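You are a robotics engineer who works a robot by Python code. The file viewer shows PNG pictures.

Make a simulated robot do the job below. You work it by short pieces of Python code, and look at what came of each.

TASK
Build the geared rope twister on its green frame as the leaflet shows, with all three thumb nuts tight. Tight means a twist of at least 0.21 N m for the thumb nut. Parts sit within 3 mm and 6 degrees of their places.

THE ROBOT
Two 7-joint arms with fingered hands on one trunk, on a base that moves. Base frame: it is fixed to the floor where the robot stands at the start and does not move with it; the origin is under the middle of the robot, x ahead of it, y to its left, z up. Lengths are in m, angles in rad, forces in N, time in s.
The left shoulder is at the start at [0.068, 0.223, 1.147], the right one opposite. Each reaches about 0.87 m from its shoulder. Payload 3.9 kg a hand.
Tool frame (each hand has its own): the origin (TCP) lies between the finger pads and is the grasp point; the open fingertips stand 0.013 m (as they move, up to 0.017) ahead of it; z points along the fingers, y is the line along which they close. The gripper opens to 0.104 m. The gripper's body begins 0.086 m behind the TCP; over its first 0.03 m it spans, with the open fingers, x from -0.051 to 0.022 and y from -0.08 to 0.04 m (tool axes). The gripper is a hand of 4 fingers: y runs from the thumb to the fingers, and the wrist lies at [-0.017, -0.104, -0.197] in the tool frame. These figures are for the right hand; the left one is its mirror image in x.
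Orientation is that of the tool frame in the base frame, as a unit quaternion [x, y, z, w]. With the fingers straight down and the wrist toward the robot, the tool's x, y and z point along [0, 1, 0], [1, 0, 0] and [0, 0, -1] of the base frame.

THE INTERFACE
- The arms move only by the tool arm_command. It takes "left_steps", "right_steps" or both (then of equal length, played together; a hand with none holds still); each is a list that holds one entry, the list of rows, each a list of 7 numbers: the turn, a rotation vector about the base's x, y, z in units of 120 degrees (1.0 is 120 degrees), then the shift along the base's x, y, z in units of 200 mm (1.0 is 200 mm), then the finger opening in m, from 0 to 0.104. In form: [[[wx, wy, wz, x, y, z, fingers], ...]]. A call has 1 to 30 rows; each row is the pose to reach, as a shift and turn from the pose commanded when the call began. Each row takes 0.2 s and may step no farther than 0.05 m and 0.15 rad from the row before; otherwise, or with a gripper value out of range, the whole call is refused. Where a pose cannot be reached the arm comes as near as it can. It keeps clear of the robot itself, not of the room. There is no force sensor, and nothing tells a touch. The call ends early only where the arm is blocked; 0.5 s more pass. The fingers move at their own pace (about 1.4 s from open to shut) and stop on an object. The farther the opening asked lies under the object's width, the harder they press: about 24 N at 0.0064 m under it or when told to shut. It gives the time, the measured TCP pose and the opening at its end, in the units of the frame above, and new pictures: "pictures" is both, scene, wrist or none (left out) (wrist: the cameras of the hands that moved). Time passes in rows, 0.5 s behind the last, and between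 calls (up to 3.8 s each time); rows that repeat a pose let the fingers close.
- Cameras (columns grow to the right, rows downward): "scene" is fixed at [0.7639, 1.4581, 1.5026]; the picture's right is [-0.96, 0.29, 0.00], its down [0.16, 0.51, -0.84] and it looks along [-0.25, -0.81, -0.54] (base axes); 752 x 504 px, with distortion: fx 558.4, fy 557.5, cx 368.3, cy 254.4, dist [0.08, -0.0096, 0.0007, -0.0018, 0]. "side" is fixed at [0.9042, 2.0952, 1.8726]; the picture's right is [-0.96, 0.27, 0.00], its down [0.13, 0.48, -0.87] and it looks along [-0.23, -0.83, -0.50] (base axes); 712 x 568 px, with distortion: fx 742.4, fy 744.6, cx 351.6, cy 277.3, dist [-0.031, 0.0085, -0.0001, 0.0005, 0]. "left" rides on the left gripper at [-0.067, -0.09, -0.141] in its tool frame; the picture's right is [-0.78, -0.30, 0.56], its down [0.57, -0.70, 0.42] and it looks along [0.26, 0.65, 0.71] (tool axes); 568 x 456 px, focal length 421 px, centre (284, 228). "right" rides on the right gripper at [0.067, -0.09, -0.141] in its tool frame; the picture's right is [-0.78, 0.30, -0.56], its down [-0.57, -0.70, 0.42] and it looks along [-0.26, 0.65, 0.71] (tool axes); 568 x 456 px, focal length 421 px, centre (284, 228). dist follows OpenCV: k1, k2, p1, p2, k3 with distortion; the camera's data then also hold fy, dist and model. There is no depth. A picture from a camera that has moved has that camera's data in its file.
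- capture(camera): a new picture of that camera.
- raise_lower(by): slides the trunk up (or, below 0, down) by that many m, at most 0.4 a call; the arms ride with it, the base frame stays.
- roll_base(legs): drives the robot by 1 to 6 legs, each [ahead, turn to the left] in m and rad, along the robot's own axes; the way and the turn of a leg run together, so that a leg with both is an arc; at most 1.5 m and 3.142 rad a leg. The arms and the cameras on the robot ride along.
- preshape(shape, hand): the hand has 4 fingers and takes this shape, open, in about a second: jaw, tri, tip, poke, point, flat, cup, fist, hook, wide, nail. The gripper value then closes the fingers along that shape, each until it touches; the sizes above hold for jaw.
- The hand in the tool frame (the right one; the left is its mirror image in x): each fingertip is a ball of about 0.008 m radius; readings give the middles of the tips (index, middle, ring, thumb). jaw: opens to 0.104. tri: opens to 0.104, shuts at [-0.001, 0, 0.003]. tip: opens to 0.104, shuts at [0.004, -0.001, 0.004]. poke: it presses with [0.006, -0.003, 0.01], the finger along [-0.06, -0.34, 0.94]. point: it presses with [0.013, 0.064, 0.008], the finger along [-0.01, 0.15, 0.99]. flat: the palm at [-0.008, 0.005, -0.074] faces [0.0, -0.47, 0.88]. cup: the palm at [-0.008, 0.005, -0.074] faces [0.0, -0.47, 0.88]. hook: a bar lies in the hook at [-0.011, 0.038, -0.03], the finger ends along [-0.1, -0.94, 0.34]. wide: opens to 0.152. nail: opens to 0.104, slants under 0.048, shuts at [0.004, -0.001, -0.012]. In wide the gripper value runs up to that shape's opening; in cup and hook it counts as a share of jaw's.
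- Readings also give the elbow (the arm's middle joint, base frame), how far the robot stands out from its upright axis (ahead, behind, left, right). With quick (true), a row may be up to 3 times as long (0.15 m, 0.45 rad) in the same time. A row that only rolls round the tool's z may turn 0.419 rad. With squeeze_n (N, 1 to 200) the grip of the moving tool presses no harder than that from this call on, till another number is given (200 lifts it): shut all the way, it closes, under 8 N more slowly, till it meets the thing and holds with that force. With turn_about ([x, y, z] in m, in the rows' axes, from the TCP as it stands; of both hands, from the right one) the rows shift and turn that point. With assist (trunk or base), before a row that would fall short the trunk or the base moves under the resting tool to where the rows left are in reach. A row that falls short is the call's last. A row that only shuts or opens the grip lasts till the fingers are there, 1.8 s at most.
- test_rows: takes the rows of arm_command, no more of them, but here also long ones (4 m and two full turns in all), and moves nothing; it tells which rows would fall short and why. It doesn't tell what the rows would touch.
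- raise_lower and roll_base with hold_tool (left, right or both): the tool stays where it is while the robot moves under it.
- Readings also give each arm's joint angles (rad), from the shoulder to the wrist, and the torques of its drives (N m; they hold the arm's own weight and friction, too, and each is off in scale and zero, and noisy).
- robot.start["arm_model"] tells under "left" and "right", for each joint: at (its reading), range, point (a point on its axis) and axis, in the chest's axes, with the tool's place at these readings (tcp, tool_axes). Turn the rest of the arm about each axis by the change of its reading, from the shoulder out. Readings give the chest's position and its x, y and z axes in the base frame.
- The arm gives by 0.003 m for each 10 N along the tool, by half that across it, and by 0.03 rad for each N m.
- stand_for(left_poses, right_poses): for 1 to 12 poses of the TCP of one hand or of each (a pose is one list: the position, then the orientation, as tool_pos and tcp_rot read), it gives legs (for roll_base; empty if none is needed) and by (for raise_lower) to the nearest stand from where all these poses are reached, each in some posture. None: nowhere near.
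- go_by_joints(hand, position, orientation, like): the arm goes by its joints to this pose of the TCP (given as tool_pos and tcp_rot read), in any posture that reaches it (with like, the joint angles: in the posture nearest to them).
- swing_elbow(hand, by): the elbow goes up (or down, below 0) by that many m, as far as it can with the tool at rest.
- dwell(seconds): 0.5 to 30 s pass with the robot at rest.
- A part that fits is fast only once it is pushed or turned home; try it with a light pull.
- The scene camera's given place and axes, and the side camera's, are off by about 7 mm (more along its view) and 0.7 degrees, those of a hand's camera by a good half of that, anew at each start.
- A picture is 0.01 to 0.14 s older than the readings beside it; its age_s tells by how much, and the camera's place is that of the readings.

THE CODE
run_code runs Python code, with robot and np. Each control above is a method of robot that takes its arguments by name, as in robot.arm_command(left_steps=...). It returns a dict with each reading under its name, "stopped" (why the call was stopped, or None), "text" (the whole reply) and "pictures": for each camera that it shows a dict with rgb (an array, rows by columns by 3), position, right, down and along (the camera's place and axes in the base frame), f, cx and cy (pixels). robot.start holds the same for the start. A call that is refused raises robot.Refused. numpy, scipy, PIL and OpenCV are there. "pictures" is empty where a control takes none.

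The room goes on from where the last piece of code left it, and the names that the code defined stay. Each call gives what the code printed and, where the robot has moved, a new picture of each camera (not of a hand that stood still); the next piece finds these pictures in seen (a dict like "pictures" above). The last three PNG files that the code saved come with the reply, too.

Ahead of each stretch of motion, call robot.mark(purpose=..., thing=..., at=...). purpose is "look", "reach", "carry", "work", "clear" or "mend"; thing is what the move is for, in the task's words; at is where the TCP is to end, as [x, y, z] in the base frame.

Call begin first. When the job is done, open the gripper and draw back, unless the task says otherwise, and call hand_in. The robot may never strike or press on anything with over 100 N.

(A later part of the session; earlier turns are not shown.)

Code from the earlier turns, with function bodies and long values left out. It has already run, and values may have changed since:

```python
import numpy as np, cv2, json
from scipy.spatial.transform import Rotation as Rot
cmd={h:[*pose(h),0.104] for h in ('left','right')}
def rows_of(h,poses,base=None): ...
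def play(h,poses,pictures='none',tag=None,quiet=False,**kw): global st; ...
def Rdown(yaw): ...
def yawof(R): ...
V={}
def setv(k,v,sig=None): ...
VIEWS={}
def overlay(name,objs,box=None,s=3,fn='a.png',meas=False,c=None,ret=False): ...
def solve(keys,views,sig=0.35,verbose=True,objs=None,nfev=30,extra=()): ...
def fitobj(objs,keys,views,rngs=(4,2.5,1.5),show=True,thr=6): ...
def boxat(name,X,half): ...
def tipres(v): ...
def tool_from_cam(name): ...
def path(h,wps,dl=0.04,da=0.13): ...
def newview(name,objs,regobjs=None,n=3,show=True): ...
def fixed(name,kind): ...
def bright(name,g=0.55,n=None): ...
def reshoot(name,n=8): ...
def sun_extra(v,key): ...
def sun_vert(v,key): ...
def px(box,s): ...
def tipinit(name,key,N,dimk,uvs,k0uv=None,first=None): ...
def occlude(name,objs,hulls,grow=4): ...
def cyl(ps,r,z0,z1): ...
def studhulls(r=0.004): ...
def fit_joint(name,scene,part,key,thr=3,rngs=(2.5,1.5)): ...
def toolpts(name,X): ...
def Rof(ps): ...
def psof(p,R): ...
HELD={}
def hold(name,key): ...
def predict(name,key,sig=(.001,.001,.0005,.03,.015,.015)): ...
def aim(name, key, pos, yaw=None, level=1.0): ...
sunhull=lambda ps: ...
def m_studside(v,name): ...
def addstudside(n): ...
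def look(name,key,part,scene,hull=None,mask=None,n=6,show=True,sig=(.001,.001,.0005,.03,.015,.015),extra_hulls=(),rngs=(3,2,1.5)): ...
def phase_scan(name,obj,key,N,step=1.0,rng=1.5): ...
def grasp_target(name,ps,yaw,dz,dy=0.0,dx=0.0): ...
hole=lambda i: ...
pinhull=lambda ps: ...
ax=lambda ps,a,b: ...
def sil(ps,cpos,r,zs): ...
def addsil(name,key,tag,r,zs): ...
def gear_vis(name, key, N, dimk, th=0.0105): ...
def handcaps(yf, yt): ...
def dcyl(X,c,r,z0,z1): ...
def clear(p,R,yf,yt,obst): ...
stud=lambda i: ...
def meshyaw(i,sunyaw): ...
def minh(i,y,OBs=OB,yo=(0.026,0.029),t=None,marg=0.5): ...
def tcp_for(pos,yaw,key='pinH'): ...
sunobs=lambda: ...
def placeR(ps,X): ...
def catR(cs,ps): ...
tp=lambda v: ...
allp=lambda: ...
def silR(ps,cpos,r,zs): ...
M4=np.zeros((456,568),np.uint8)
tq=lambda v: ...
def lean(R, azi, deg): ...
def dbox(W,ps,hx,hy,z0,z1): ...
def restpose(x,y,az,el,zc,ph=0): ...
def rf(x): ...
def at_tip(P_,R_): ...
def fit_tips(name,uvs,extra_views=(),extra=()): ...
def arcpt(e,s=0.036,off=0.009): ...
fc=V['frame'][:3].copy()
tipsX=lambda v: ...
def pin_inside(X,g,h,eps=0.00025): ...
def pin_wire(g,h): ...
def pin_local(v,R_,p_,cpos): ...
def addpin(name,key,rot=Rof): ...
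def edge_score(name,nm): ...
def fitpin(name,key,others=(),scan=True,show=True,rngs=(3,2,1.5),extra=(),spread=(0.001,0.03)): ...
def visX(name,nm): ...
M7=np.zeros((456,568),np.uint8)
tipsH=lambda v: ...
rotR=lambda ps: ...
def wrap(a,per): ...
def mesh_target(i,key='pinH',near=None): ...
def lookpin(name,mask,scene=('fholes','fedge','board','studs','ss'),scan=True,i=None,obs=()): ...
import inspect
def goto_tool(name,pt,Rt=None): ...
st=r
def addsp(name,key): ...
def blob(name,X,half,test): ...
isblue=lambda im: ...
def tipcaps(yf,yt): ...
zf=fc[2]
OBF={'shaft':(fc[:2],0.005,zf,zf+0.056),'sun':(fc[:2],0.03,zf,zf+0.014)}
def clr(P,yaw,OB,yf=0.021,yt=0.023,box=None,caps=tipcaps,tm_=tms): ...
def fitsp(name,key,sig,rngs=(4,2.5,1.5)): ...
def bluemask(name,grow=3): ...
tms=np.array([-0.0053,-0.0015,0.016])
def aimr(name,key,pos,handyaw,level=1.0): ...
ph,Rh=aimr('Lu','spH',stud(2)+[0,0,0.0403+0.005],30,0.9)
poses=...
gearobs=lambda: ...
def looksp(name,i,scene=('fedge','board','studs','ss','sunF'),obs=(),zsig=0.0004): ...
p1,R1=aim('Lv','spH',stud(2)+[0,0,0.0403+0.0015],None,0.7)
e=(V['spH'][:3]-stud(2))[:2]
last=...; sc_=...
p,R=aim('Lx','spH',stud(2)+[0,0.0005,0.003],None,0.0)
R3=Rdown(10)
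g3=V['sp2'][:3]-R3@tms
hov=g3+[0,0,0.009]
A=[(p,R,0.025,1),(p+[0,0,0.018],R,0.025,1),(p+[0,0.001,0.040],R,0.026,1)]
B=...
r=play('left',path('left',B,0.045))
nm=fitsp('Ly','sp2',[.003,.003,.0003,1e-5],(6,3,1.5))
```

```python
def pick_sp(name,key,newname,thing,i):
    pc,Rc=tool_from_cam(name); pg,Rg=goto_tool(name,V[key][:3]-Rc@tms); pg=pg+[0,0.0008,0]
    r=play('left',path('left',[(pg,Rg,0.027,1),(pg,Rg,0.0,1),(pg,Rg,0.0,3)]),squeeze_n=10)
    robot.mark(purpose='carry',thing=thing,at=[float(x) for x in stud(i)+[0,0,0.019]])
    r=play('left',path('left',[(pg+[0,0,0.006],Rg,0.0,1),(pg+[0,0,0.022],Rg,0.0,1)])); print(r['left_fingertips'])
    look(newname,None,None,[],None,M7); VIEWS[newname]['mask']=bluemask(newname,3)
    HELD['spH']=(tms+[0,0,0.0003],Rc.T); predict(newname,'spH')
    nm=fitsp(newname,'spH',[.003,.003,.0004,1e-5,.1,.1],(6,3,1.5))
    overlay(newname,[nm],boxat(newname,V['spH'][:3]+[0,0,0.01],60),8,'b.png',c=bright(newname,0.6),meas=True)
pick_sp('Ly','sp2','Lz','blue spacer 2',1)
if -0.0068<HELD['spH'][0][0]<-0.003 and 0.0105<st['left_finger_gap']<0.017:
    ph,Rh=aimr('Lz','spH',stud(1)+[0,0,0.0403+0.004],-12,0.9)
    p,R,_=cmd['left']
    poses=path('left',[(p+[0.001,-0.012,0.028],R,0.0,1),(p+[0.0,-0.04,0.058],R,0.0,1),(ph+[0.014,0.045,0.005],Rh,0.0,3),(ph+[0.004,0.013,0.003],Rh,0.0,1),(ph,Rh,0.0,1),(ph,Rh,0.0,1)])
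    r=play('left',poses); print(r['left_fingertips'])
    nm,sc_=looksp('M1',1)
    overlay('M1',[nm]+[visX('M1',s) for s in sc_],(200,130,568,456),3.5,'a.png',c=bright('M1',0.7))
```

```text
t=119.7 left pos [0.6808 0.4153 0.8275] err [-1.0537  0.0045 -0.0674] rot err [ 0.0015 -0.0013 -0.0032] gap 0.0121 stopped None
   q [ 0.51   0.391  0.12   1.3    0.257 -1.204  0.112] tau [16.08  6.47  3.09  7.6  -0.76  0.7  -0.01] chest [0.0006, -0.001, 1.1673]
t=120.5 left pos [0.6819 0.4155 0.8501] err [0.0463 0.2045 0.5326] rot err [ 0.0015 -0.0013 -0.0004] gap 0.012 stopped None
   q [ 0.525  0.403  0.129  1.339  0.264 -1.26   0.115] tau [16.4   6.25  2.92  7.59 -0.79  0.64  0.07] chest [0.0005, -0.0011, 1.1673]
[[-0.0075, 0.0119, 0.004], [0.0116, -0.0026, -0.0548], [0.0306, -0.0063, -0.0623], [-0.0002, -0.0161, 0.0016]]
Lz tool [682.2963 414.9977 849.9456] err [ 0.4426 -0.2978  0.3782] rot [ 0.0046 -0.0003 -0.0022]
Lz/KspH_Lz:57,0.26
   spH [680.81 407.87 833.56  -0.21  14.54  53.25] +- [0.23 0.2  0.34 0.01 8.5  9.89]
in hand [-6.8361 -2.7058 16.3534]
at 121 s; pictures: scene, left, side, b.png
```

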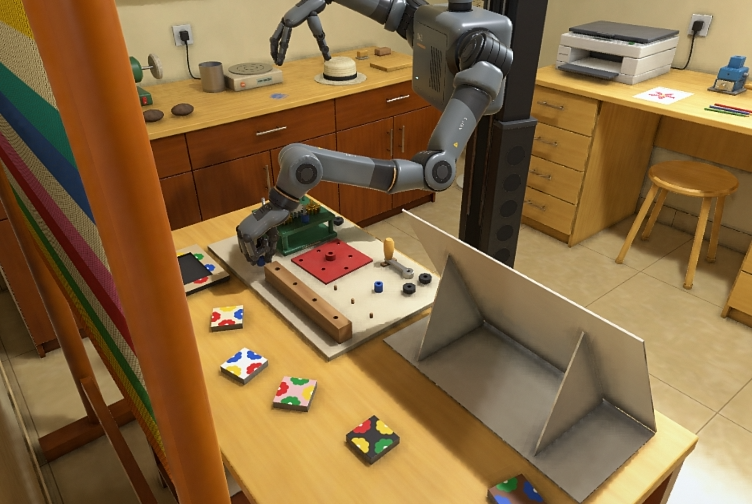

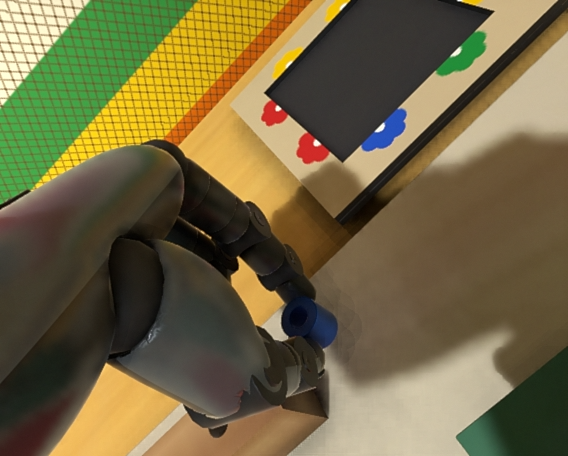

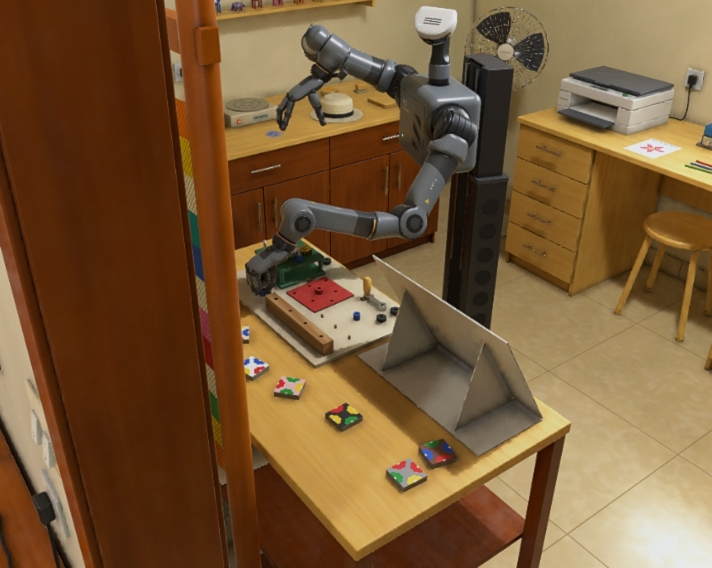

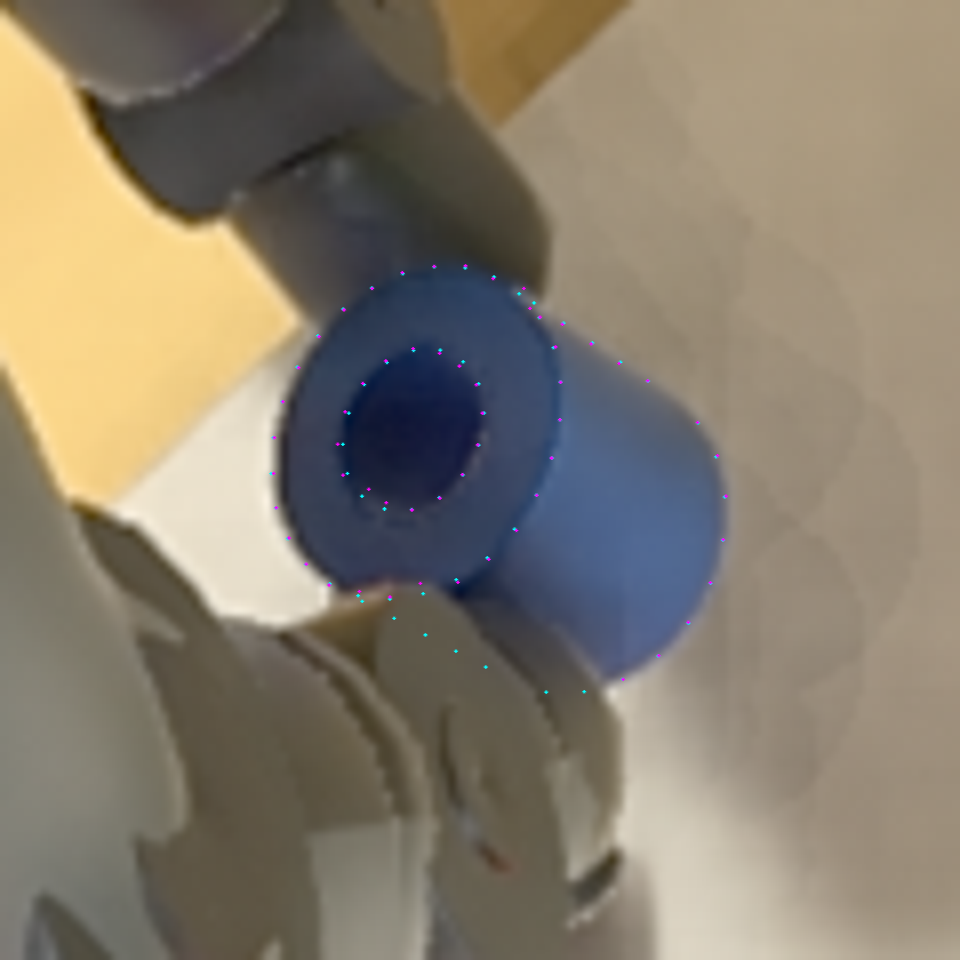

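```python
ph,Rh=aimr('Lz','spH',stud(1)+[0,0,0.0403+0.004],-12,0.9)
p,R,_=cmd['left']
poses=path('left',[(p+[0.001,-0.012,0.028],R,0.0,1),(p+[0.0,-0.04,0.058],R,0.0,1),(ph+[0.014,0.045,0.005],Rh,0.0,3),(ph+[0.004,0.013,0.003],Rh,0.0,1),(ph,Rh,0.0,1),(ph,Rh,0.0,1)])
r=play('left',poses); print(r['left_fingertips'])
nm,sc_=looksp('N1',1)
overlay('N1',[nm]+[visX('N1',s) for s in sc_],(200,130,568,456),3.5,'a.png',c=bright('N1',0.7))
```

```text
t=122.6 left pos [0.6462 0.2556 0.9314] err [ 0.5226  0.9195 -1.4446] rot err [0.0003 0.     0.0025] gap 0.012 stopped None
   q [ 0.489  0.286  0.012  1.765  0.367 -1.529  0.021] tau [15.58  3.65  3.48  6.43 -0.47  0.69 -0.02] chest [0.0006, -0.001, 1.1673]
[[-0.0082, 0.0106, 0.0039], [0.0114, -0.0036, -0.0559], [0.0298, -0.0036, -0.0627], [0.0, -0.0157, 0.0029]]
N1 tool [646.7063 255.2308 932.4946] err [ 1.0288  0.5503 -0.35  ] rot [ 0.0016 -0.0009  0.0035]
code33:10: RuntimeWarning: invalid value encountered in sqrt
  o=r*(sg*np.array([-d[1],d[0]])*np.sqrt(1-(r/D_)**2)-d*r/D_)
code30:10: RuntimeWarning: invalid value encountered in cast
  ui=np.clip(proj(c,MOD[o](V)[0]).round(),0,[W-1,H-1]).astype(int); w.setdefault('use',{})[o]=m[ui[:,1],ui[:,0]]==0
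Traceback (most recent call last):
  File "code111", line 5, in <module>
    nm,sc_=looksp('N1',1)
           ~~~~~~^^^^^^^^
  File "code107", line 12, in looksp
    occlude(name,[s_ for s_ in sc_ if s_ not in('studs','sunF') and s_[:3]!='ss_'],hl+studhulls()+sunobs()+gearobs()); occlude(name,[s_ for s_ in sc_ if s_ in('studs',) or s_[:3]=='ss_'],hl)
                                                                                                                       ~~~~~~~^^^^^^^^^^^^^^^^^^^^^^^^^^^^^^^^^^^^^^^^^^^^^^^^^^^^^^^^^^^^^^^^
  File "code30", line 10, in occlude
    ui=np.clip(proj(c,MOD[o](V)[0]).round(),0,[W-1,H-1]).astype(int); w.setdefault('use',{})[o]=m[ui[:,1],ui[:,0]]==0
                                                                                                ~^^^^^^^^^^^^^^^^^
IndexError: index -9223372036854775808 is out of bounds for axis 0 with size 456
at 123 s; pictures: scene, left, side
```

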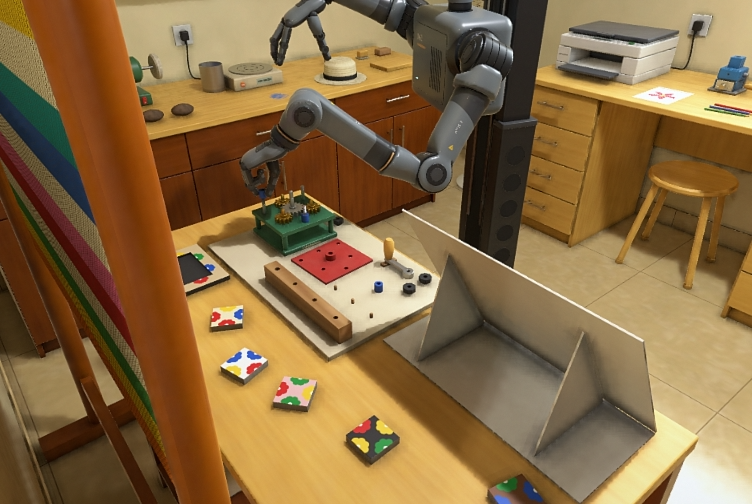

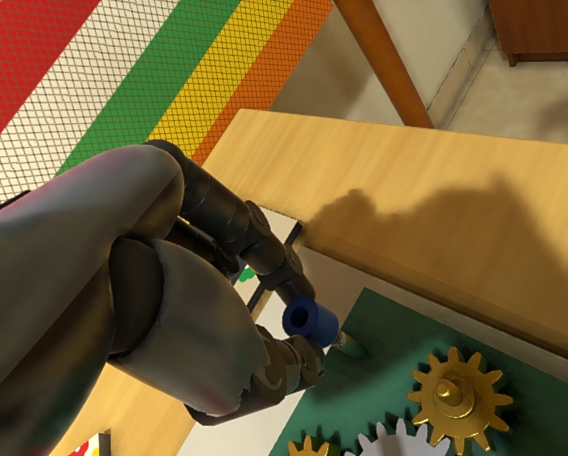

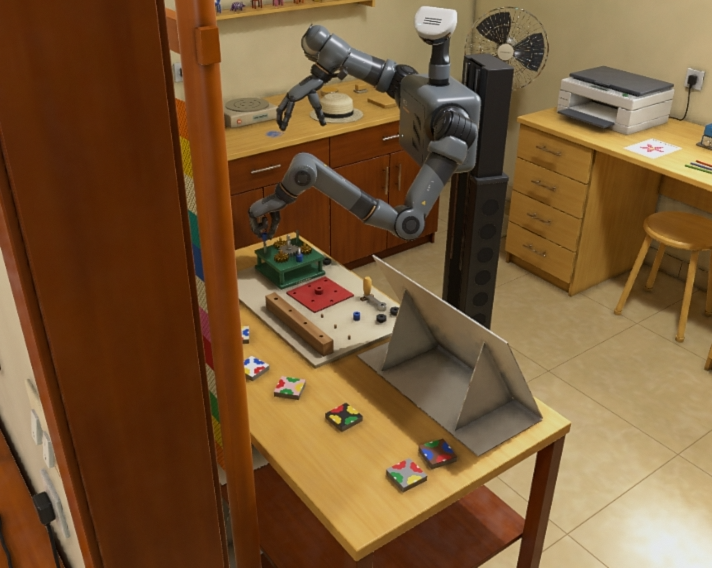

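```python
src=inspect.getsource(m_studside); exec(src.replace('np.sqrt(1-(r/D_)**2)','np.sqrt(max(1e-6,1-(r/D_)**2))'))
def regframe(name,scene=('fedge','board','studs','ss','sunF'),obs=(),pins=('pinA',),mask=None):
    sc_=[addstudside(name) if s_=='ss' else s_ for s_ in scene]; hl=[cyl(V['sunF'],0.005,0,0.043)]+list(obs)
    occlude(name,[s_ for s_ in sc_ if s_ not in('studs','sunF') and s_[:3]!='ss_'],hl+studhulls()+sunobs()+gearobs()); occlude(name,[s_ for s_ in sc_ if s_ in('studs',) or s_[:3]=='ss_'],hl)
    if 'sunF' in sc_: occlude(name,['sunF'],hl+gearobs()+studhulls(),2)
    for k in pins:
        VIEWS[name].setdefault('exvis',{})[k]=lambda X: X[:,2]>fc[2]+0.012
        sc_.append(addpin(name,k))
    VIEWS[name]['mask']=np.maximum(M7,M4) if mask is None else mask
    fitobj(sc_,['d_'+name],[name],(4,2.5,1.5),True,thr=3)
    p,R=tool_from_cam(name); print('tool err',(p-cmd['left'][0])*1000)
    return sc_
def looksp(name,i,scene=('fedge','board','studs','ss','sunF'),obs=(),zsig=0.0004,pins=('pinA',)):
    look(name,'spH',None,[],lambda ps:cyl(ps,0.009,0,0.018),M7)
    sc_=regframe(name,scene,[cyl(V['spH'],0.01,0,0.018)]+list(obs),pins)
    predict(name,'spH'); VIEWS[name]['mask']=bluemask(name,3)
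    nm=fitsp(name,'spH',[.002,.002,zsig,1e-5,.06,.06],(4,2.5,1.5))
    print('base-stud',(V['spH'][:3]-stud(i))*1000,'tilt',np.degrees(V['spH'][4:]))
    return nm,sc_
nm,sc_=looksp('N1',1,scene=('fedge','studs','ss','sunF'))
overlay('N1',[nm]+[visX('N1',s) for s in sc_],(230,230,568,456),4,'a.png',c=bright('N1',0.7))
```

```text
N1 tool [646.7063 255.2308 932.4946] err [ 1.0288  0.5503 -0.35  ] rot [ 0.0016 -0.0009  0.0035]
N1/fedge:22,0.28 N1/ss_N1:7,0.63 N1/sunF:24,0.31 N1/WpinA_N1:150,0.34
   d_N1 [ 0.72  0.85 -0.79 -0.39 -3.03 -0.93] +- [0.3  0.3  0.22 1.36 1.41 1.26]
tool err [-0.4818  0.1364 -0.862 ]
N1/KspH_N1:54,0.31
   spH [ 641.81  247.56  915.68 -380.95  -20.72  -22.46] +- [0.27 0.17 0.34 0.01 9.49 9.45]
in hand [-7.4547 -2.5323 16.3697]
base-stud [-0.9109 -0.2809 43.0998] tilt [-1.187  -1.2871]
at 123 s; pictures: a.png
```

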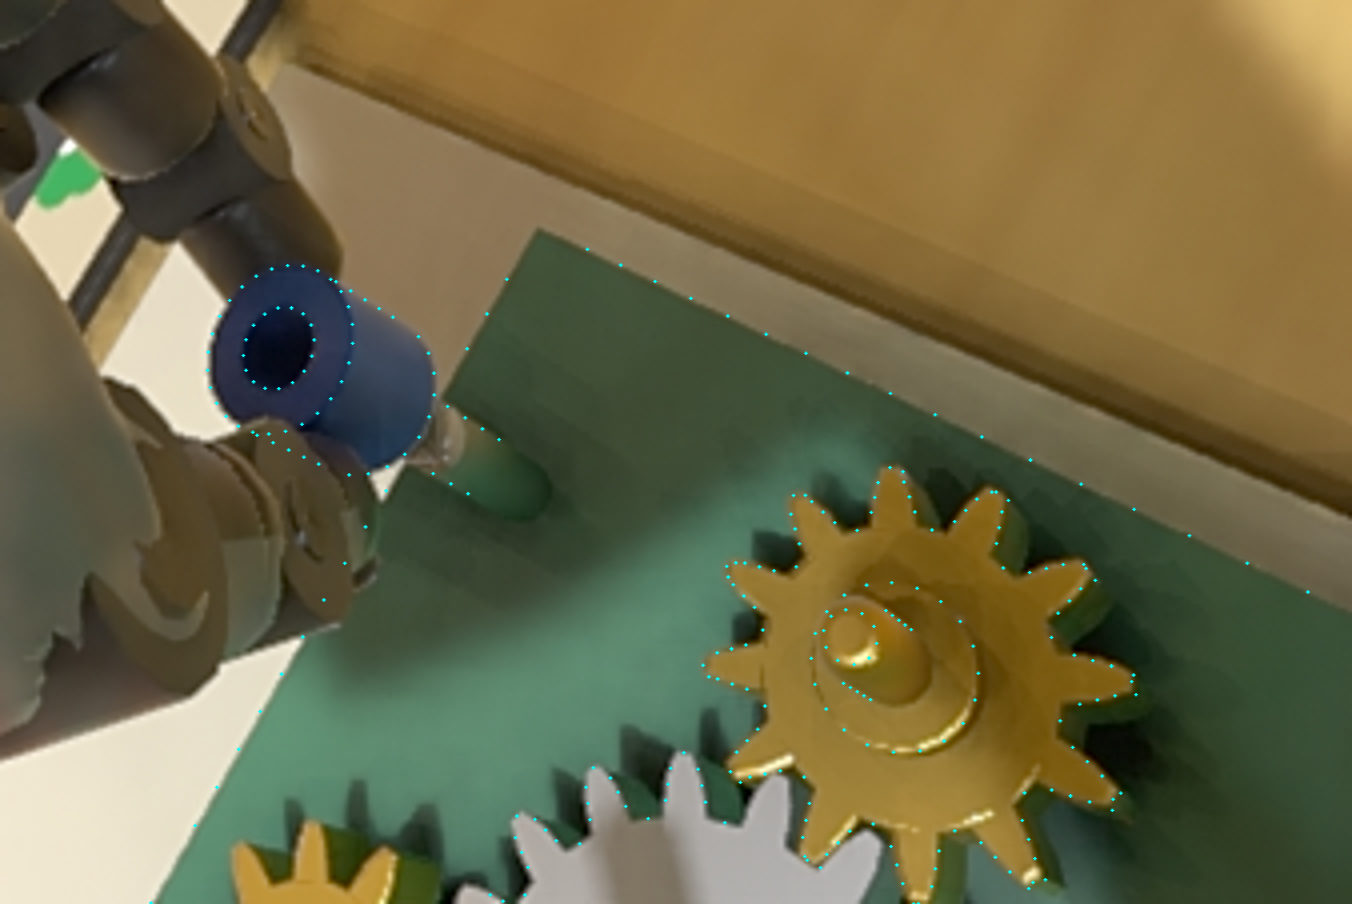

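```python
p1,R1=aim('N1','spH',stud(1)+[0,0,0.0403+0.001],None,0.6)
r=play('left',path('left',[(p1,R1,0.0,1)]))
nm,sc_=looksp('N2',1,scene=('fedge','studs','ss','sunF'))
e=(V['spH'][:3]-stud(1))[:2]
if np.linalg.norm(e)<0.001:
    p2,R2=aim('N2','spH',stud(1)+[0,0,0.0403-0.004],None,0.0)
    r=play('left',path('left',[(p2,R2,0.0,1),(p2+[0,0,-0.008],R2,0.0,1)]))
    nm,sc_=looksp('N3',1,zsig=0.002,scene=('fedge','studs','ss','sunF')); last='N3'
else: last='N2'
overlay(last,[nm]+[visX(last,s) for s in sc_],(230,230,480,456),4.5,'a.png',c=bright(last,0.7))
```

```text
t=123.2 left pos [0.646  0.2546 0.9315] err [-0.8084 -0.1585  0.4134] rot err [-0.001  -0.0018  0.0025] gap 0.0122 stopped None
   q [ 0.501  0.291  0.003  1.747  0.361 -1.539  0.023] tau [15.59  4.08  3.09  6.49 -0.57  0.81  0.02] chest [0.0008, -0.0011, 1.1673]
N2 tool [647.1165 255.1378 930.9237] err [ 0.3082  0.3793 -0.1629] rot [ 0.0028 -0.0005  0.001 ]
N2/fedge:21,0.30 N2/ss_N2:6,0.62 N2/sunF:24,0.36 N2/WpinA_N2:149,0.37
   d_N2 [ 0.3   0.3  -0.35 -0.87 -1.88  0.42] +- [0.3  0.29 0.22 1.35 1.44 1.27]
tool err [-0.2812 -0.0138 -0.3684]
N2/KspH_N2:53,0.25
   spH [ 643.06  247.6   914.33 -382.19  -13.5   -11.98] +- [0.27 0.17 0.34 0.01 9.95 9.79]
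in hand [-7.5298 -2.3831 16.4048]
base-stud [ 0.3374 -0.2398 41.7557] tilt [-0.7736 -0.6865]
t=124.0 left pos [0.6469 0.2558 0.9161] err [ 0.4291  0.8017 -1.5309] rot err [ 0.0019 -0.0021  0.0026] gap 0.0123 stopped None
   q [ 0.476  0.286 -0.003  1.742  0.354 -1.51   0.017] tau [15.31  3.51  3.42  6.48 -0.43  0.7  -0.04] chest [0.0007, -0.001, 1.1673]
N3 tool [646.9515 255.2625 917.4591] err [ 0.4806  0.2642 -0.1718] rot [ 0.0033 -0.0035  0.0025]
N3/fedge:19,0.41 N3/sunF:26,0.25 N3/WpinA_N3:152,0.43
   d_N3 [ 0.28  0.64 -1.08 -0.71 -2.62 -0.14] +- [0.28 0.27 0.21 1.37 1.47 1.27]
tool err [-0.8751 -0.0187 -0.0879]
N3/KspH_N3:56,0.36
   spH [ 642.29  247.56  901.47 -381.37  -17.44  -15.76] +- [ 0.46  0.25  0.63  0.01 10.51  9.53]
in hand [-7.7836 -2.1969 16.0931]
base-stud [-0.4305 -0.2805 28.8886] tilt [-0.9995 -0.9028]
at 124 s; pictures: scene, left, side, a.png
```

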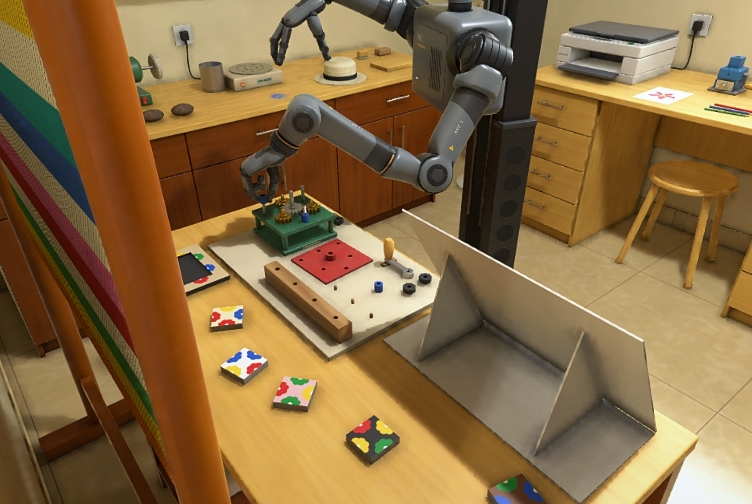

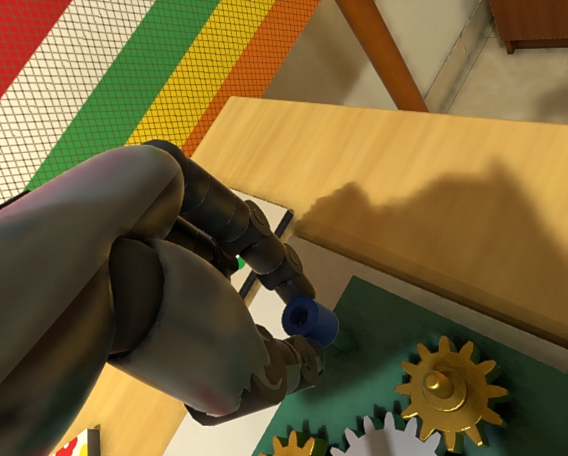

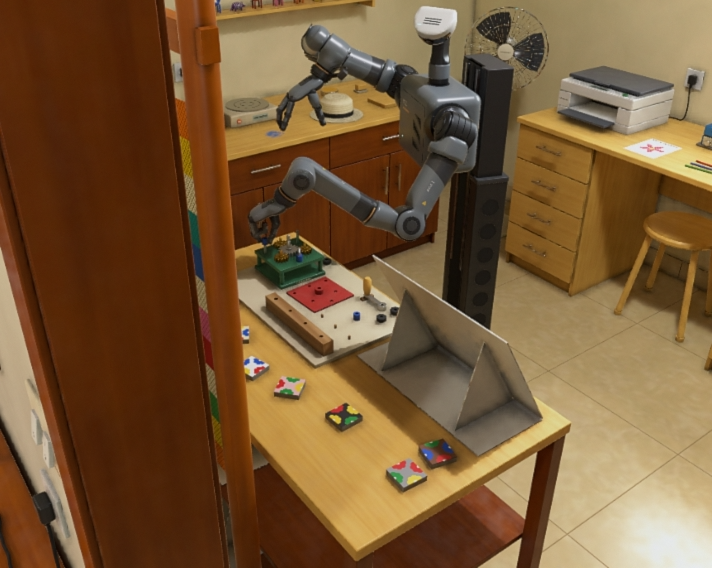

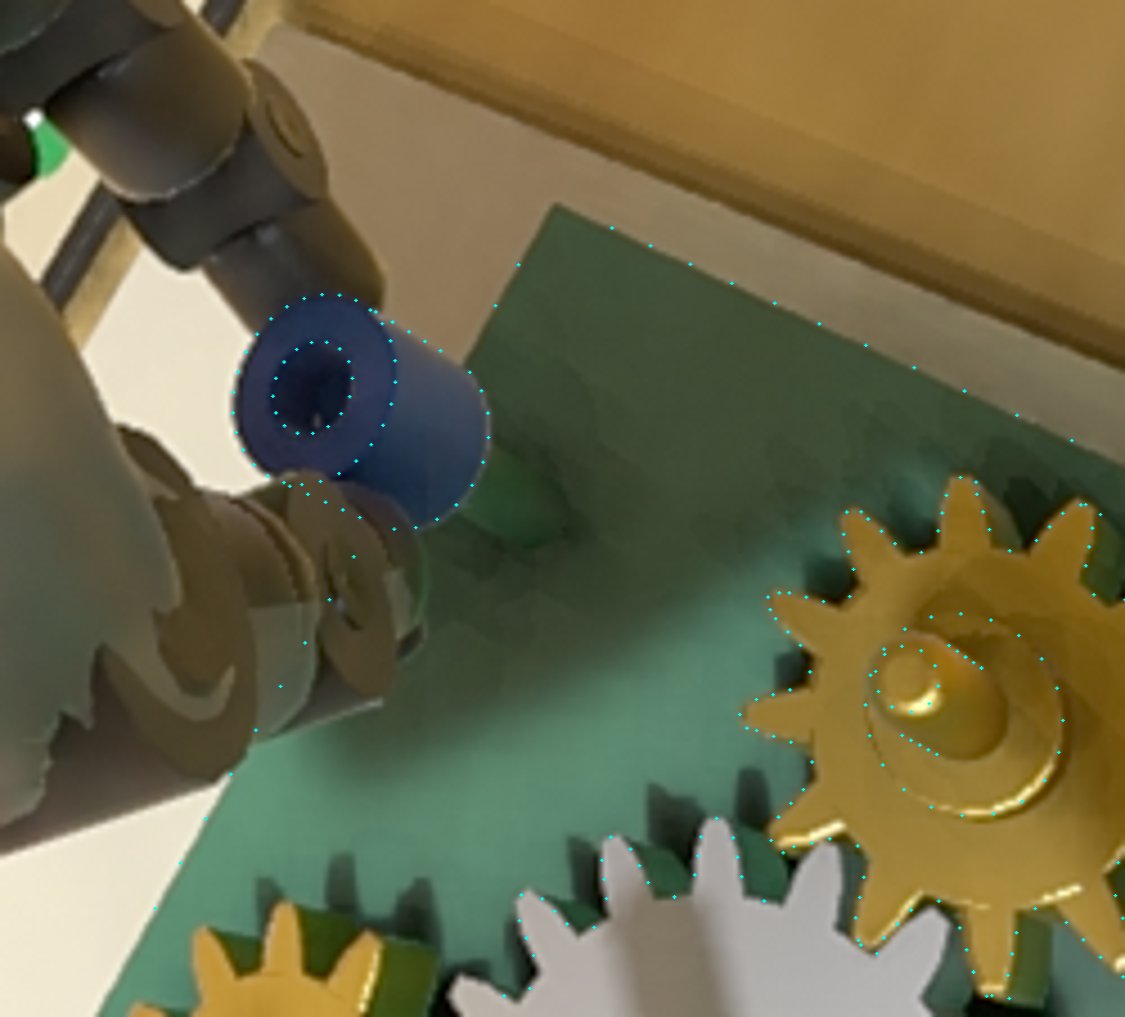

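```python
p,R=aim('N3','spH',stud(1)+[0,0.0003,0.004],None,0.0)
r=play('left',path('left',[(p,R,0.0,2)]))
R3=Rdown(38); g3=V['sp1'][:3]-R3@tms; hov=g3+[0,0,0.009]
A=[(p,R,0.025,1),(p+[0,0,0.018],R,0.025,1),(p+[0.001,0.002,0.042],R,0.026,1)]
B=[(p+[-0.003,0.03,0.060],Rdown(-8),0.028,1),(p+[-0.02,0.07,0.060],Rdown(-1),0.03,1),(hov+[0.015,-0.025,0.04],R3,0.032),(hov+[0.003,-0.005,0.016],R3,0.032,1),(hov,R3,0.032,1)]
print(robot.test_rows(left_steps=rows_of('left',path('left',A+B,0.045)))['text'][:60])
robot.mark(purpose='clear',thing='blue spacer 2',at=[float(x) for x in A[-1][0]])
r=play('left',path('left',A,0.045))
robot.mark(purpose='reach',thing='blue spacer 3',at=[float(x) for x in g3])
r=play('left',path('left',B,0.045))
look('N4',None,None,[],None,M4); VIEWS['N4']['mask']=bluemask('N4',3)
nm=fitsp('N4','sp1',[.003,.003,.0003,1e-5],(6,3,1.5))
overlay('N4',[nm],boxat('N4',V['sp1'][:3]+[0,0,0.01],80),6,'a.png',c=bright('N4',0.6),meas=True); print(st['left_fingertips'])
fixed('S18','S'); fixed('D14','D')
```

```text
t=124.8 left pos [0.648  0.2548 0.8916] err [ 1.0985 -0.7788 -1.1423] rot err [-0.001  -0.0018  0.0025] gap 0.0126 stopped None
   q [ 0.443  0.276 -0.016  1.714  0.346 -1.449  0.003] tau [14.41  3.01  3.15  7.05 -0.64  0.79  0.01] chest [0.0006, -0.001, 1.1673]
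every row is in reach
left fingertips at the last pose, as n
t=126.7 left pos [0.647  0.2577 0.935 ] err [-0.9015  0.1212  0.2577] rot err [ 0.0016 -0.0049  0.0013] gap 0.0259 stopped None
   q [ 0.508  0.3    0.007  1.749  0.37  -1.548  0.021] tau [14.89  4.09  3.4   6.62 -0.54  0.73  0.01] chest [0.0007, -0.0011, 1.1673]
t=129.3 left pos [0.4566 0.5556 0.8367] err [-1.2639 -0.5237  0.0827] rot err [-0.0009 -0.0018 -0.0018] gap 0.0321 stopped None
   q [ 0.     0.323  0.489  1.895  0.141 -1.408  0.269] tau [ 7.8   7.33  2.95  7.52 -0.89  0.72  0.04] chest [0.0005, -0.001, 1.1673]
N4 tool [455.8856 557.0958 838.5159] err [-1.9783  0.9721  1.8986] rot [-0.0004 -0.0005 -0.0005]
N4/Ksp1_N4:59,0.34
   sp1 [459.41 552.29 811.76  -0.  ] +- [0.08 0.19 0.28 0.01]
in hand [-5.9431 -0.181  26.7614]
[[-0.0086, 0.0227, 0.0036], [0.0104, -0.0038, -0.0453], [0.0299, -0.0075, -0.054], [0.0, -0.0245, 0.0027]]
at 129 s; pictures: scene, left, side, a.png
```

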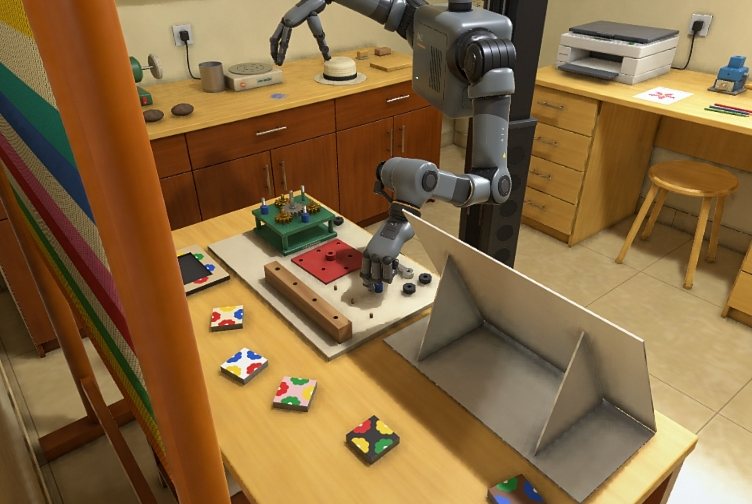

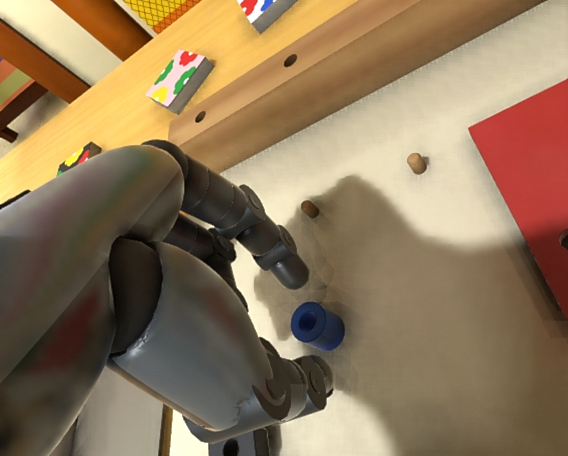

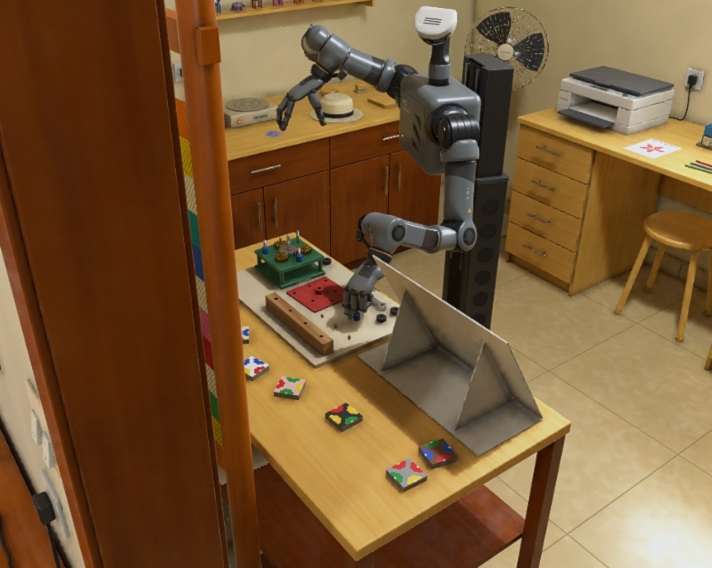

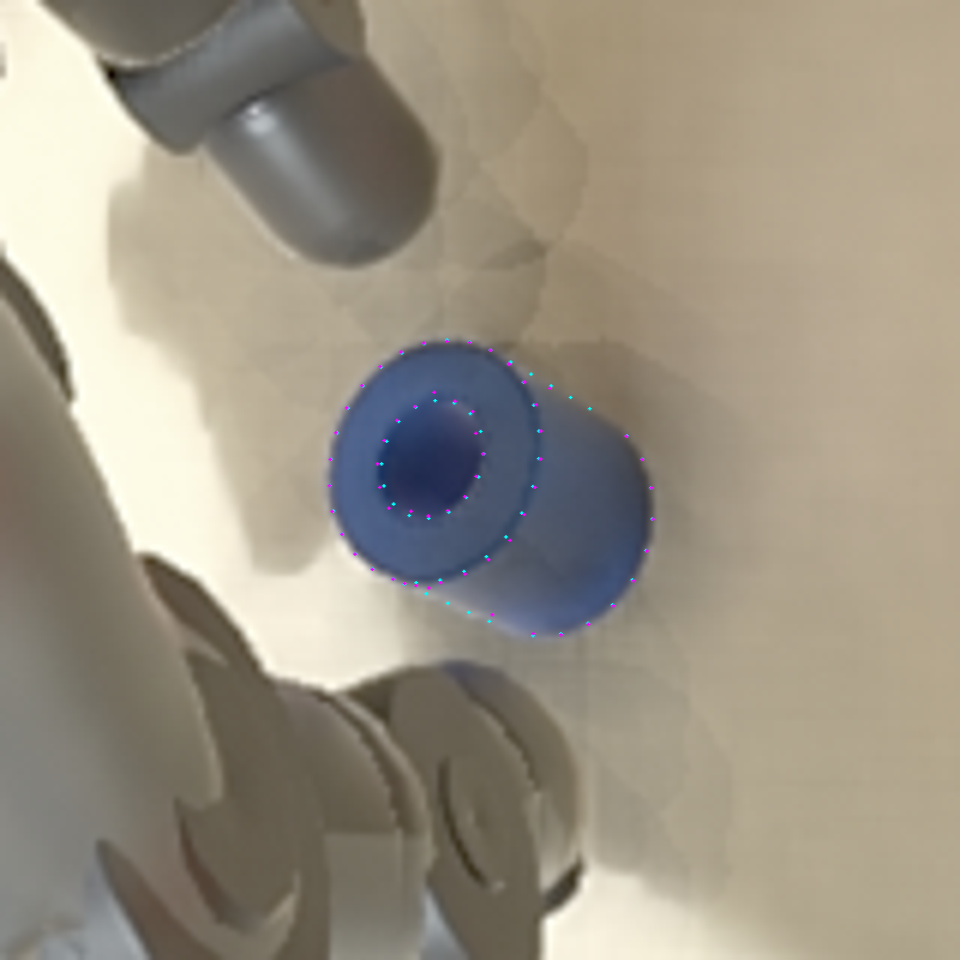

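```python
def pick_sp(name,key,newname,thing,i,bias=(0,0,0)):
    pc,Rc=tool_from_cam(name); pg,Rg=goto_tool(name,V[key][:3]-Rc@tms); pg=pg+bias
    r=play('left',path('left',[(pg,Rg,0.027,1),(pg,Rg,0.0,1),(pg,Rg,0.0,3)]),squeeze_n=10)
    robot.mark(purpose='carry',thing=thing,at=[float(x) for x in stud(i)+[0,0,0.019]])
    r=play('left',path('left',[(pg+[0,0,0.006],Rg,0.0,1),(pg+[0,0,0.022],Rg,0.0,1)])); print(r['left_fingertips'])
    look(newname,None,None,[],None,M7); VIEWS[newname]['mask']=bluemask(newname,3)
    HELD['spH']=(tms+[0,0,0.0003],Rc.T); predict(newname,'spH')
    nm=fitsp(newname,'spH',[.003,.003,.0004,1e-5,.1,.1],(6,3,1.5))
pick_sp('N4','sp1','N5','blue spacer 3',0,np.array([0.0002,-0.0005,0.0007]))
if -0.0072<HELD['spH'][0][0]<-0.0028 and 0.0105<st['left_finger_gap']<0.017:
    ph,Rh=aimr('N5','spH',stud(0)+[0,0,0.0403+0.004],-24,0.9)
    p,R,_=cmd['left']
    mixR=lambda a,b,t:Rot.from_rotvec(t*Rot.from_matrix(b@a.T).as_rotvec()).as_matrix()@a
    poses=path('left',[(p+[0.003,-0.015,0.028],mixR(R,Rh,0.05),0.0,1),(p+[0.01,-0.05,0.055],mixR(R,Rh,0.15),0.0,1),(np.array([0.50,0.36,0.942]),mixR(R,Rh,0.6),0.0,4),(ph+[-0.024,0.045,0.008],Rh,0.0,4),(ph+[-0.007,0.012,0.003],Rh,0.0,1),(ph,Rh,0.0,1),(ph,Rh,0.0,1)])
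    print(robot.test_rows(left_steps=rows_of('left',poses))['text'][:60])
    X,rs=tipcaps(0.012,0.016); OBS=dict(OBF,**{f's{i}':(stud(i)[:2],0.004,zf,zf+0.0403) for i in range(3)})
    print([round(min((dcyl(q+X@Q.T,*v)-rs).min() for v in OBS.values())*1000) for q,Q,_ in poses])
    r=play('left',poses); print(r['left_fingertips'])
    nm,sc_=looksp('N6',0,scene=('fedge','studs','ss','sunF'))
    overlay('N6',[nm]+[visX('N6',s) for s in sc_],(200,130,568,456),3.5,'a.png',c=bright('N6',0.7))
```

```text
t=131.3 left pos [0.4582 0.5566 0.8275] err [-1.3048  0.6757  0.9435] rot err [-0.0009 -0.0018 -0.0018] gap 0.0125 stopped None
   q [-0.003  0.314  0.482  1.874  0.133 -1.381  0.271] tau [ 7.81  7.24  3.29  7.28 -0.81  0.7   0.01] chest [0.0006, -0.0009, 1.1673]
t=132.2 left pos [0.4576 0.5564 0.8493] err [-1.9048  0.4757  0.7435] rot err [-0.0009 -0.0018 -0.0018] gap 0.0129 stopped None
   q [ 0.012  0.333  0.492  1.911  0.145 -1.44   0.271] tau [ 8.    7.92  3.5   7.17 -0.67  0.61 -0.05] chest [0.0006, -0.001, 1.1673]
[[-0.0082, 0.0113, 0.0036], [0.0113, -0.0031, -0.0574], [0.0301, -0.0049, -0.0636], [0.0009, -0.0164, 0.0027]]
N5 tool [457.5577 555.2101 848.664 ] err [-1.9472 -0.7142  0.1075] rot [-0.001  -0.001  -0.0006]
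N5/KspH_N5:54,0.25
   spH [458.99 550.84 832.55  -0.07 -12.43  15.01] +- [ 0.19  0.28  0.35  0.01 10.24 11.6 ]
in hand [-4.3056 -1.5594 16.1174]
every row is in reach
left fingertips at the last pose, as n
[209, 184, 149, 109, 72, 43, 30, 32, 25, 31, 11, 10, 10]
t=135.1 left pos [0.5465 0.2151 0.9337] err [0.3807 0.1044 0.7908] rot err [ 0.0009 -0.0042  0.0003] gap 0.013 stopped None
   q [ 0.272  0.307 -0.056  2.142  0.473 -1.676 -0.026] tau [11.18  1.8   3.7   6.34 -0.36  0.81 -0.04] chest [0.0003, -0.0007, 1.1673]
[[-0.0082, 0.0113, 0.0036], [0.0113, -0.0031, -0.0574], [0.0301, -0.0049, -0.0636], [0.0009, -0.0164, 0.0027]]
N6 tool [547.8984 215.0994 933.6408] err [1.7791 0.1038 0.7315] rot [ 0.0023 -0.0062  0.    ]
N6/fedge:23,0.11 N6/ss_N6:10,0.64 N6/WpinA_N6:3,1.93
   d_N6 [ 0.66  0.42 -0.41  0.64 -2.02 -0.03] +- [0.37 0.38 0.5  1.52 1.65 1.82]
tool err [ 0.6709 -0.0578  0.2199]
N6/KspH_N6:51,0.31
   spH [  543.97   211.13   917.2  -1082.05   -21.49   -17.45] +- [ 0.31  0.17  0.35  0.01 10.75 11.  ]
in hand [-4.692  -1.35   15.8855]
base-stud [ 2.7223  0.2698 44.623 ] tilt [-1.2312 -0.9999]
at 135 s; pictures: scene, left, side, a.png
```

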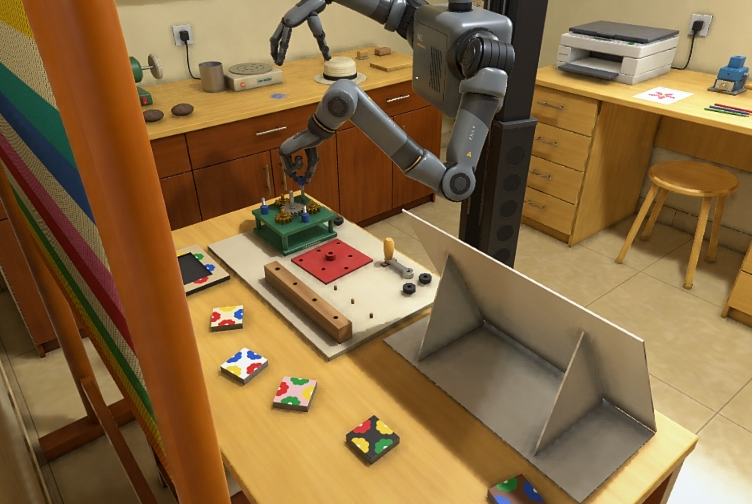

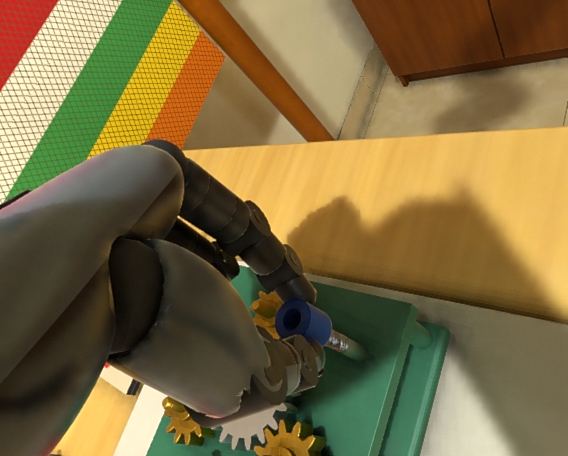

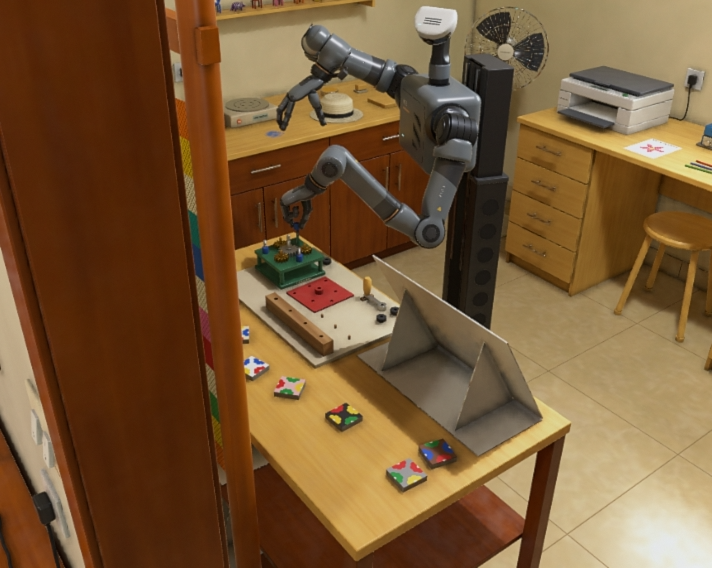

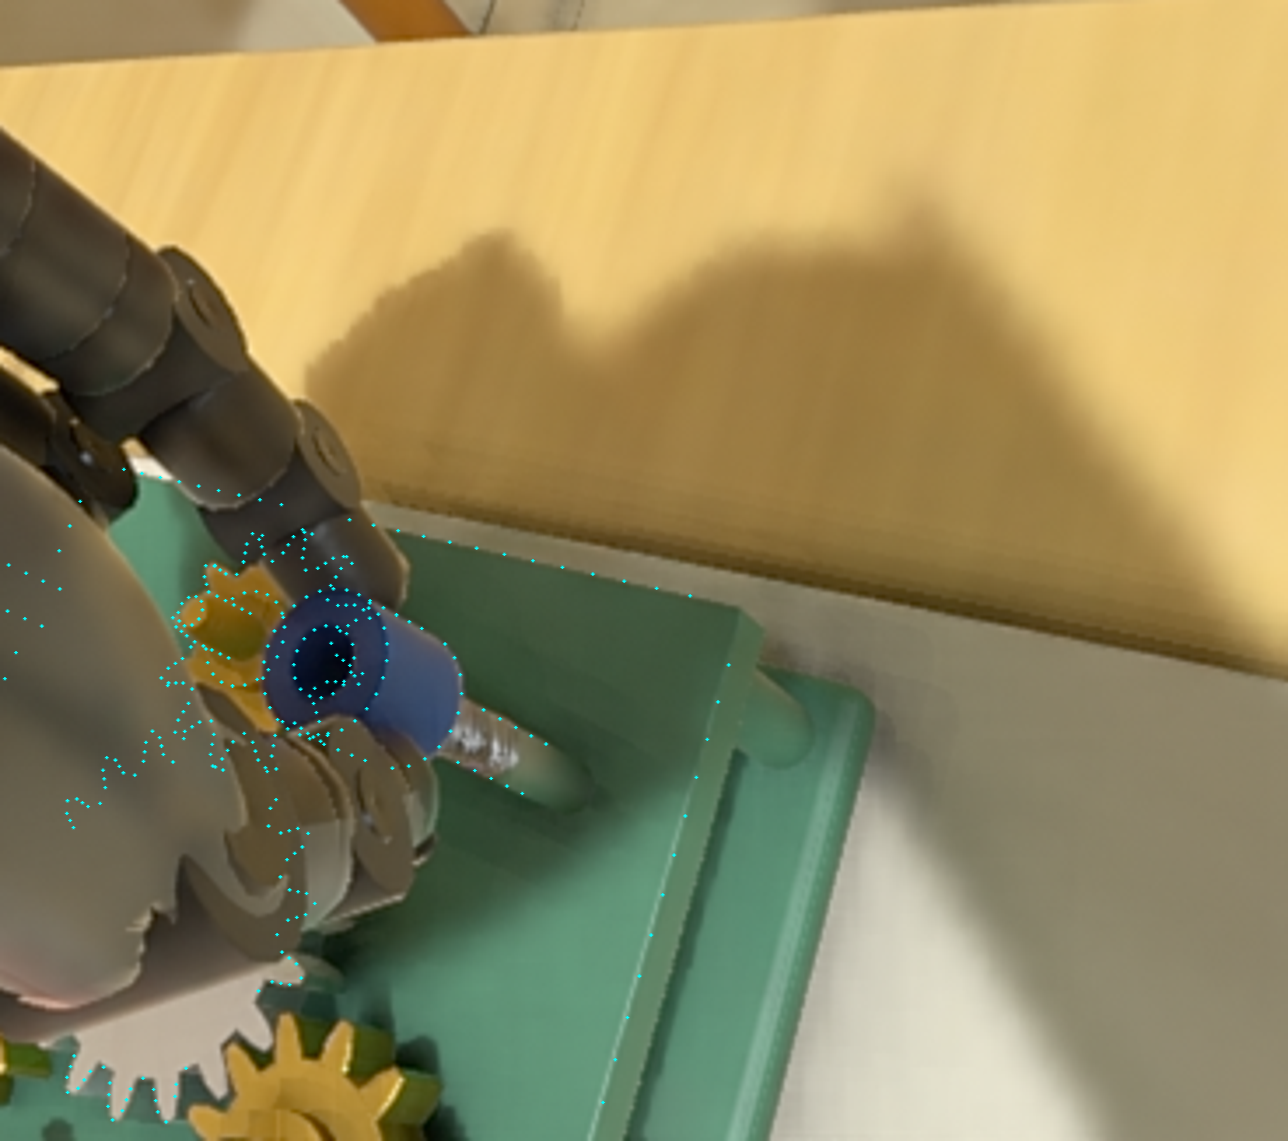

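```python
for n in ('Lv','Lw','Lx'): VIEWS[n]['mask']=np.maximum(M7,M4)
setv('pinC',np.r_[hole(1)+[0,0,0.014],np.radians(17.7),0,0],[.001,.001,.001,.3,.01,.01]); fitpin('Lv','pinC',others=('Lw','Lx')); print((V['pinC'][:3]-hole(1))*1000,np.degrees(V['pinC'][3:]))
setv('pinB',V['pinB'],[.001,.001,.001,.3,.01,.01]); fitpin('Lv','pinB',others=('Lw','Lx'),scan=False); print((V['pinB'][:3]-hole(2))*1000,np.degrees(V['pinB'][3:]))
def polymask(pts):
    m=np.zeros((456,568),np.uint8); cv2.fillPoly(m,[np.array(pts,np.int32)],1); return m
M8=polymask([(0,195),(150,135),(175,145),(270,205),(303,255),(320,290),(335,315),(335,345),(328,375),(318,394),(282,410),(208,430),(185,418),(110,362),(40,456),(0,456)])
def looksp(name,i,scene=('fedge','board','studs','ss','sunF'),obs=(),zsig=0.0004,pins=('pinA',)):
    look(name,'spH',None,[],lambda ps:cyl(ps,0.009,0,0.018),M7)
    sc_=regframe(name,scene,[cyl(V['spH'],0.01,0,0.018)]+list(obs),pins,M8)
    predict(name,'spH'); VIEWS[name]['mask']=bluemask(name,3)
    nm=fitsp(name,'spH',[.002,.002,zsig,1e-5,.06,.06],(4,2.5,1.5))
    print('base-stud',(V['spH'][:3]-stud(i))*1000,'tilt',np.degrees(V['spH'][4:]))
    return nm,sc_
nm,sc_=looksp('N6',0,scene=('fedge','studs','ss','sunF'),pins=('pinA','pinB','pinC'))
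overlay('N6',[nm]+sc_,(140,230,480,456),4,'a.png',c=bright('N6',0.7),meas=True)
```

```text
scan [(np.float64(-2.62), np.float64(20.3)), (np.float64(-2.59), np.float64(20.4)), (np.float64(-2.5), np.float64(20.5)), (np.float64(-2.41), np.float64(20.3)), (np.float64(-1.62), np.float64(4.5)), (np.float64(-1.61), np.float64(4.9))]
Lv/WpinC_Lv:170,0.42 Lw/WpinC_Lw:185,0.41 Lx/WpinC_Lx:187,0.43
   pinC [534.   274.11 886.05 356.31 -11.61   0.97] +- [0.03 0.06 0.21 1.03 2.9  2.21]
[ 0.0372 -0.6096 13.4767] [20.4149 -0.6655  0.0557]
Lv/WpinB_Lv:218,0.36 Lw/WpinB_Lw:185,0.41 Lx/WpinB_Lx:174,0.35
   pinB [606.19 300.96 887.16 396.43  11.59 -16.16] +- [0.12 0.11 0.23 1.53 2.58 2.71]
[-1.0022 -0.4542 14.5816] [22.7135  0.6642 -0.9256]
N6 tool [547.8984 215.0994 933.6408] err [1.7791 0.1038 0.7315] rot [ 0.0023 -0.0062  0.    ]
N6/fedge:25,0.16 N6/ss_N6:9,0.55 N6/sunF:25,0.13 N6/WpinB_N6:60,0.55 N6/WpinC_N6:40,0.45
   d_N6 [ 0.85  0.18 -1.11  0.73 -0.52 -1.54] +- [0.31 0.32 0.23 1.37 1.3  1.06]
tool err [ 0.337  -0.1358  0.8943]
N6/KspH_N6:52,0.27
   spH [  543.54   211.03   918.05 -1082.43   -21.08   -20.24] +- [ 0.31  0.17  0.34  0.01 10.6  10.78]
in hand [-4.7783 -1.4364 15.6947]
base-stud [ 2.2879  0.1771 45.476 ] tilt [-1.2077 -1.1596]
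at 135 s; pictures: a.png
```

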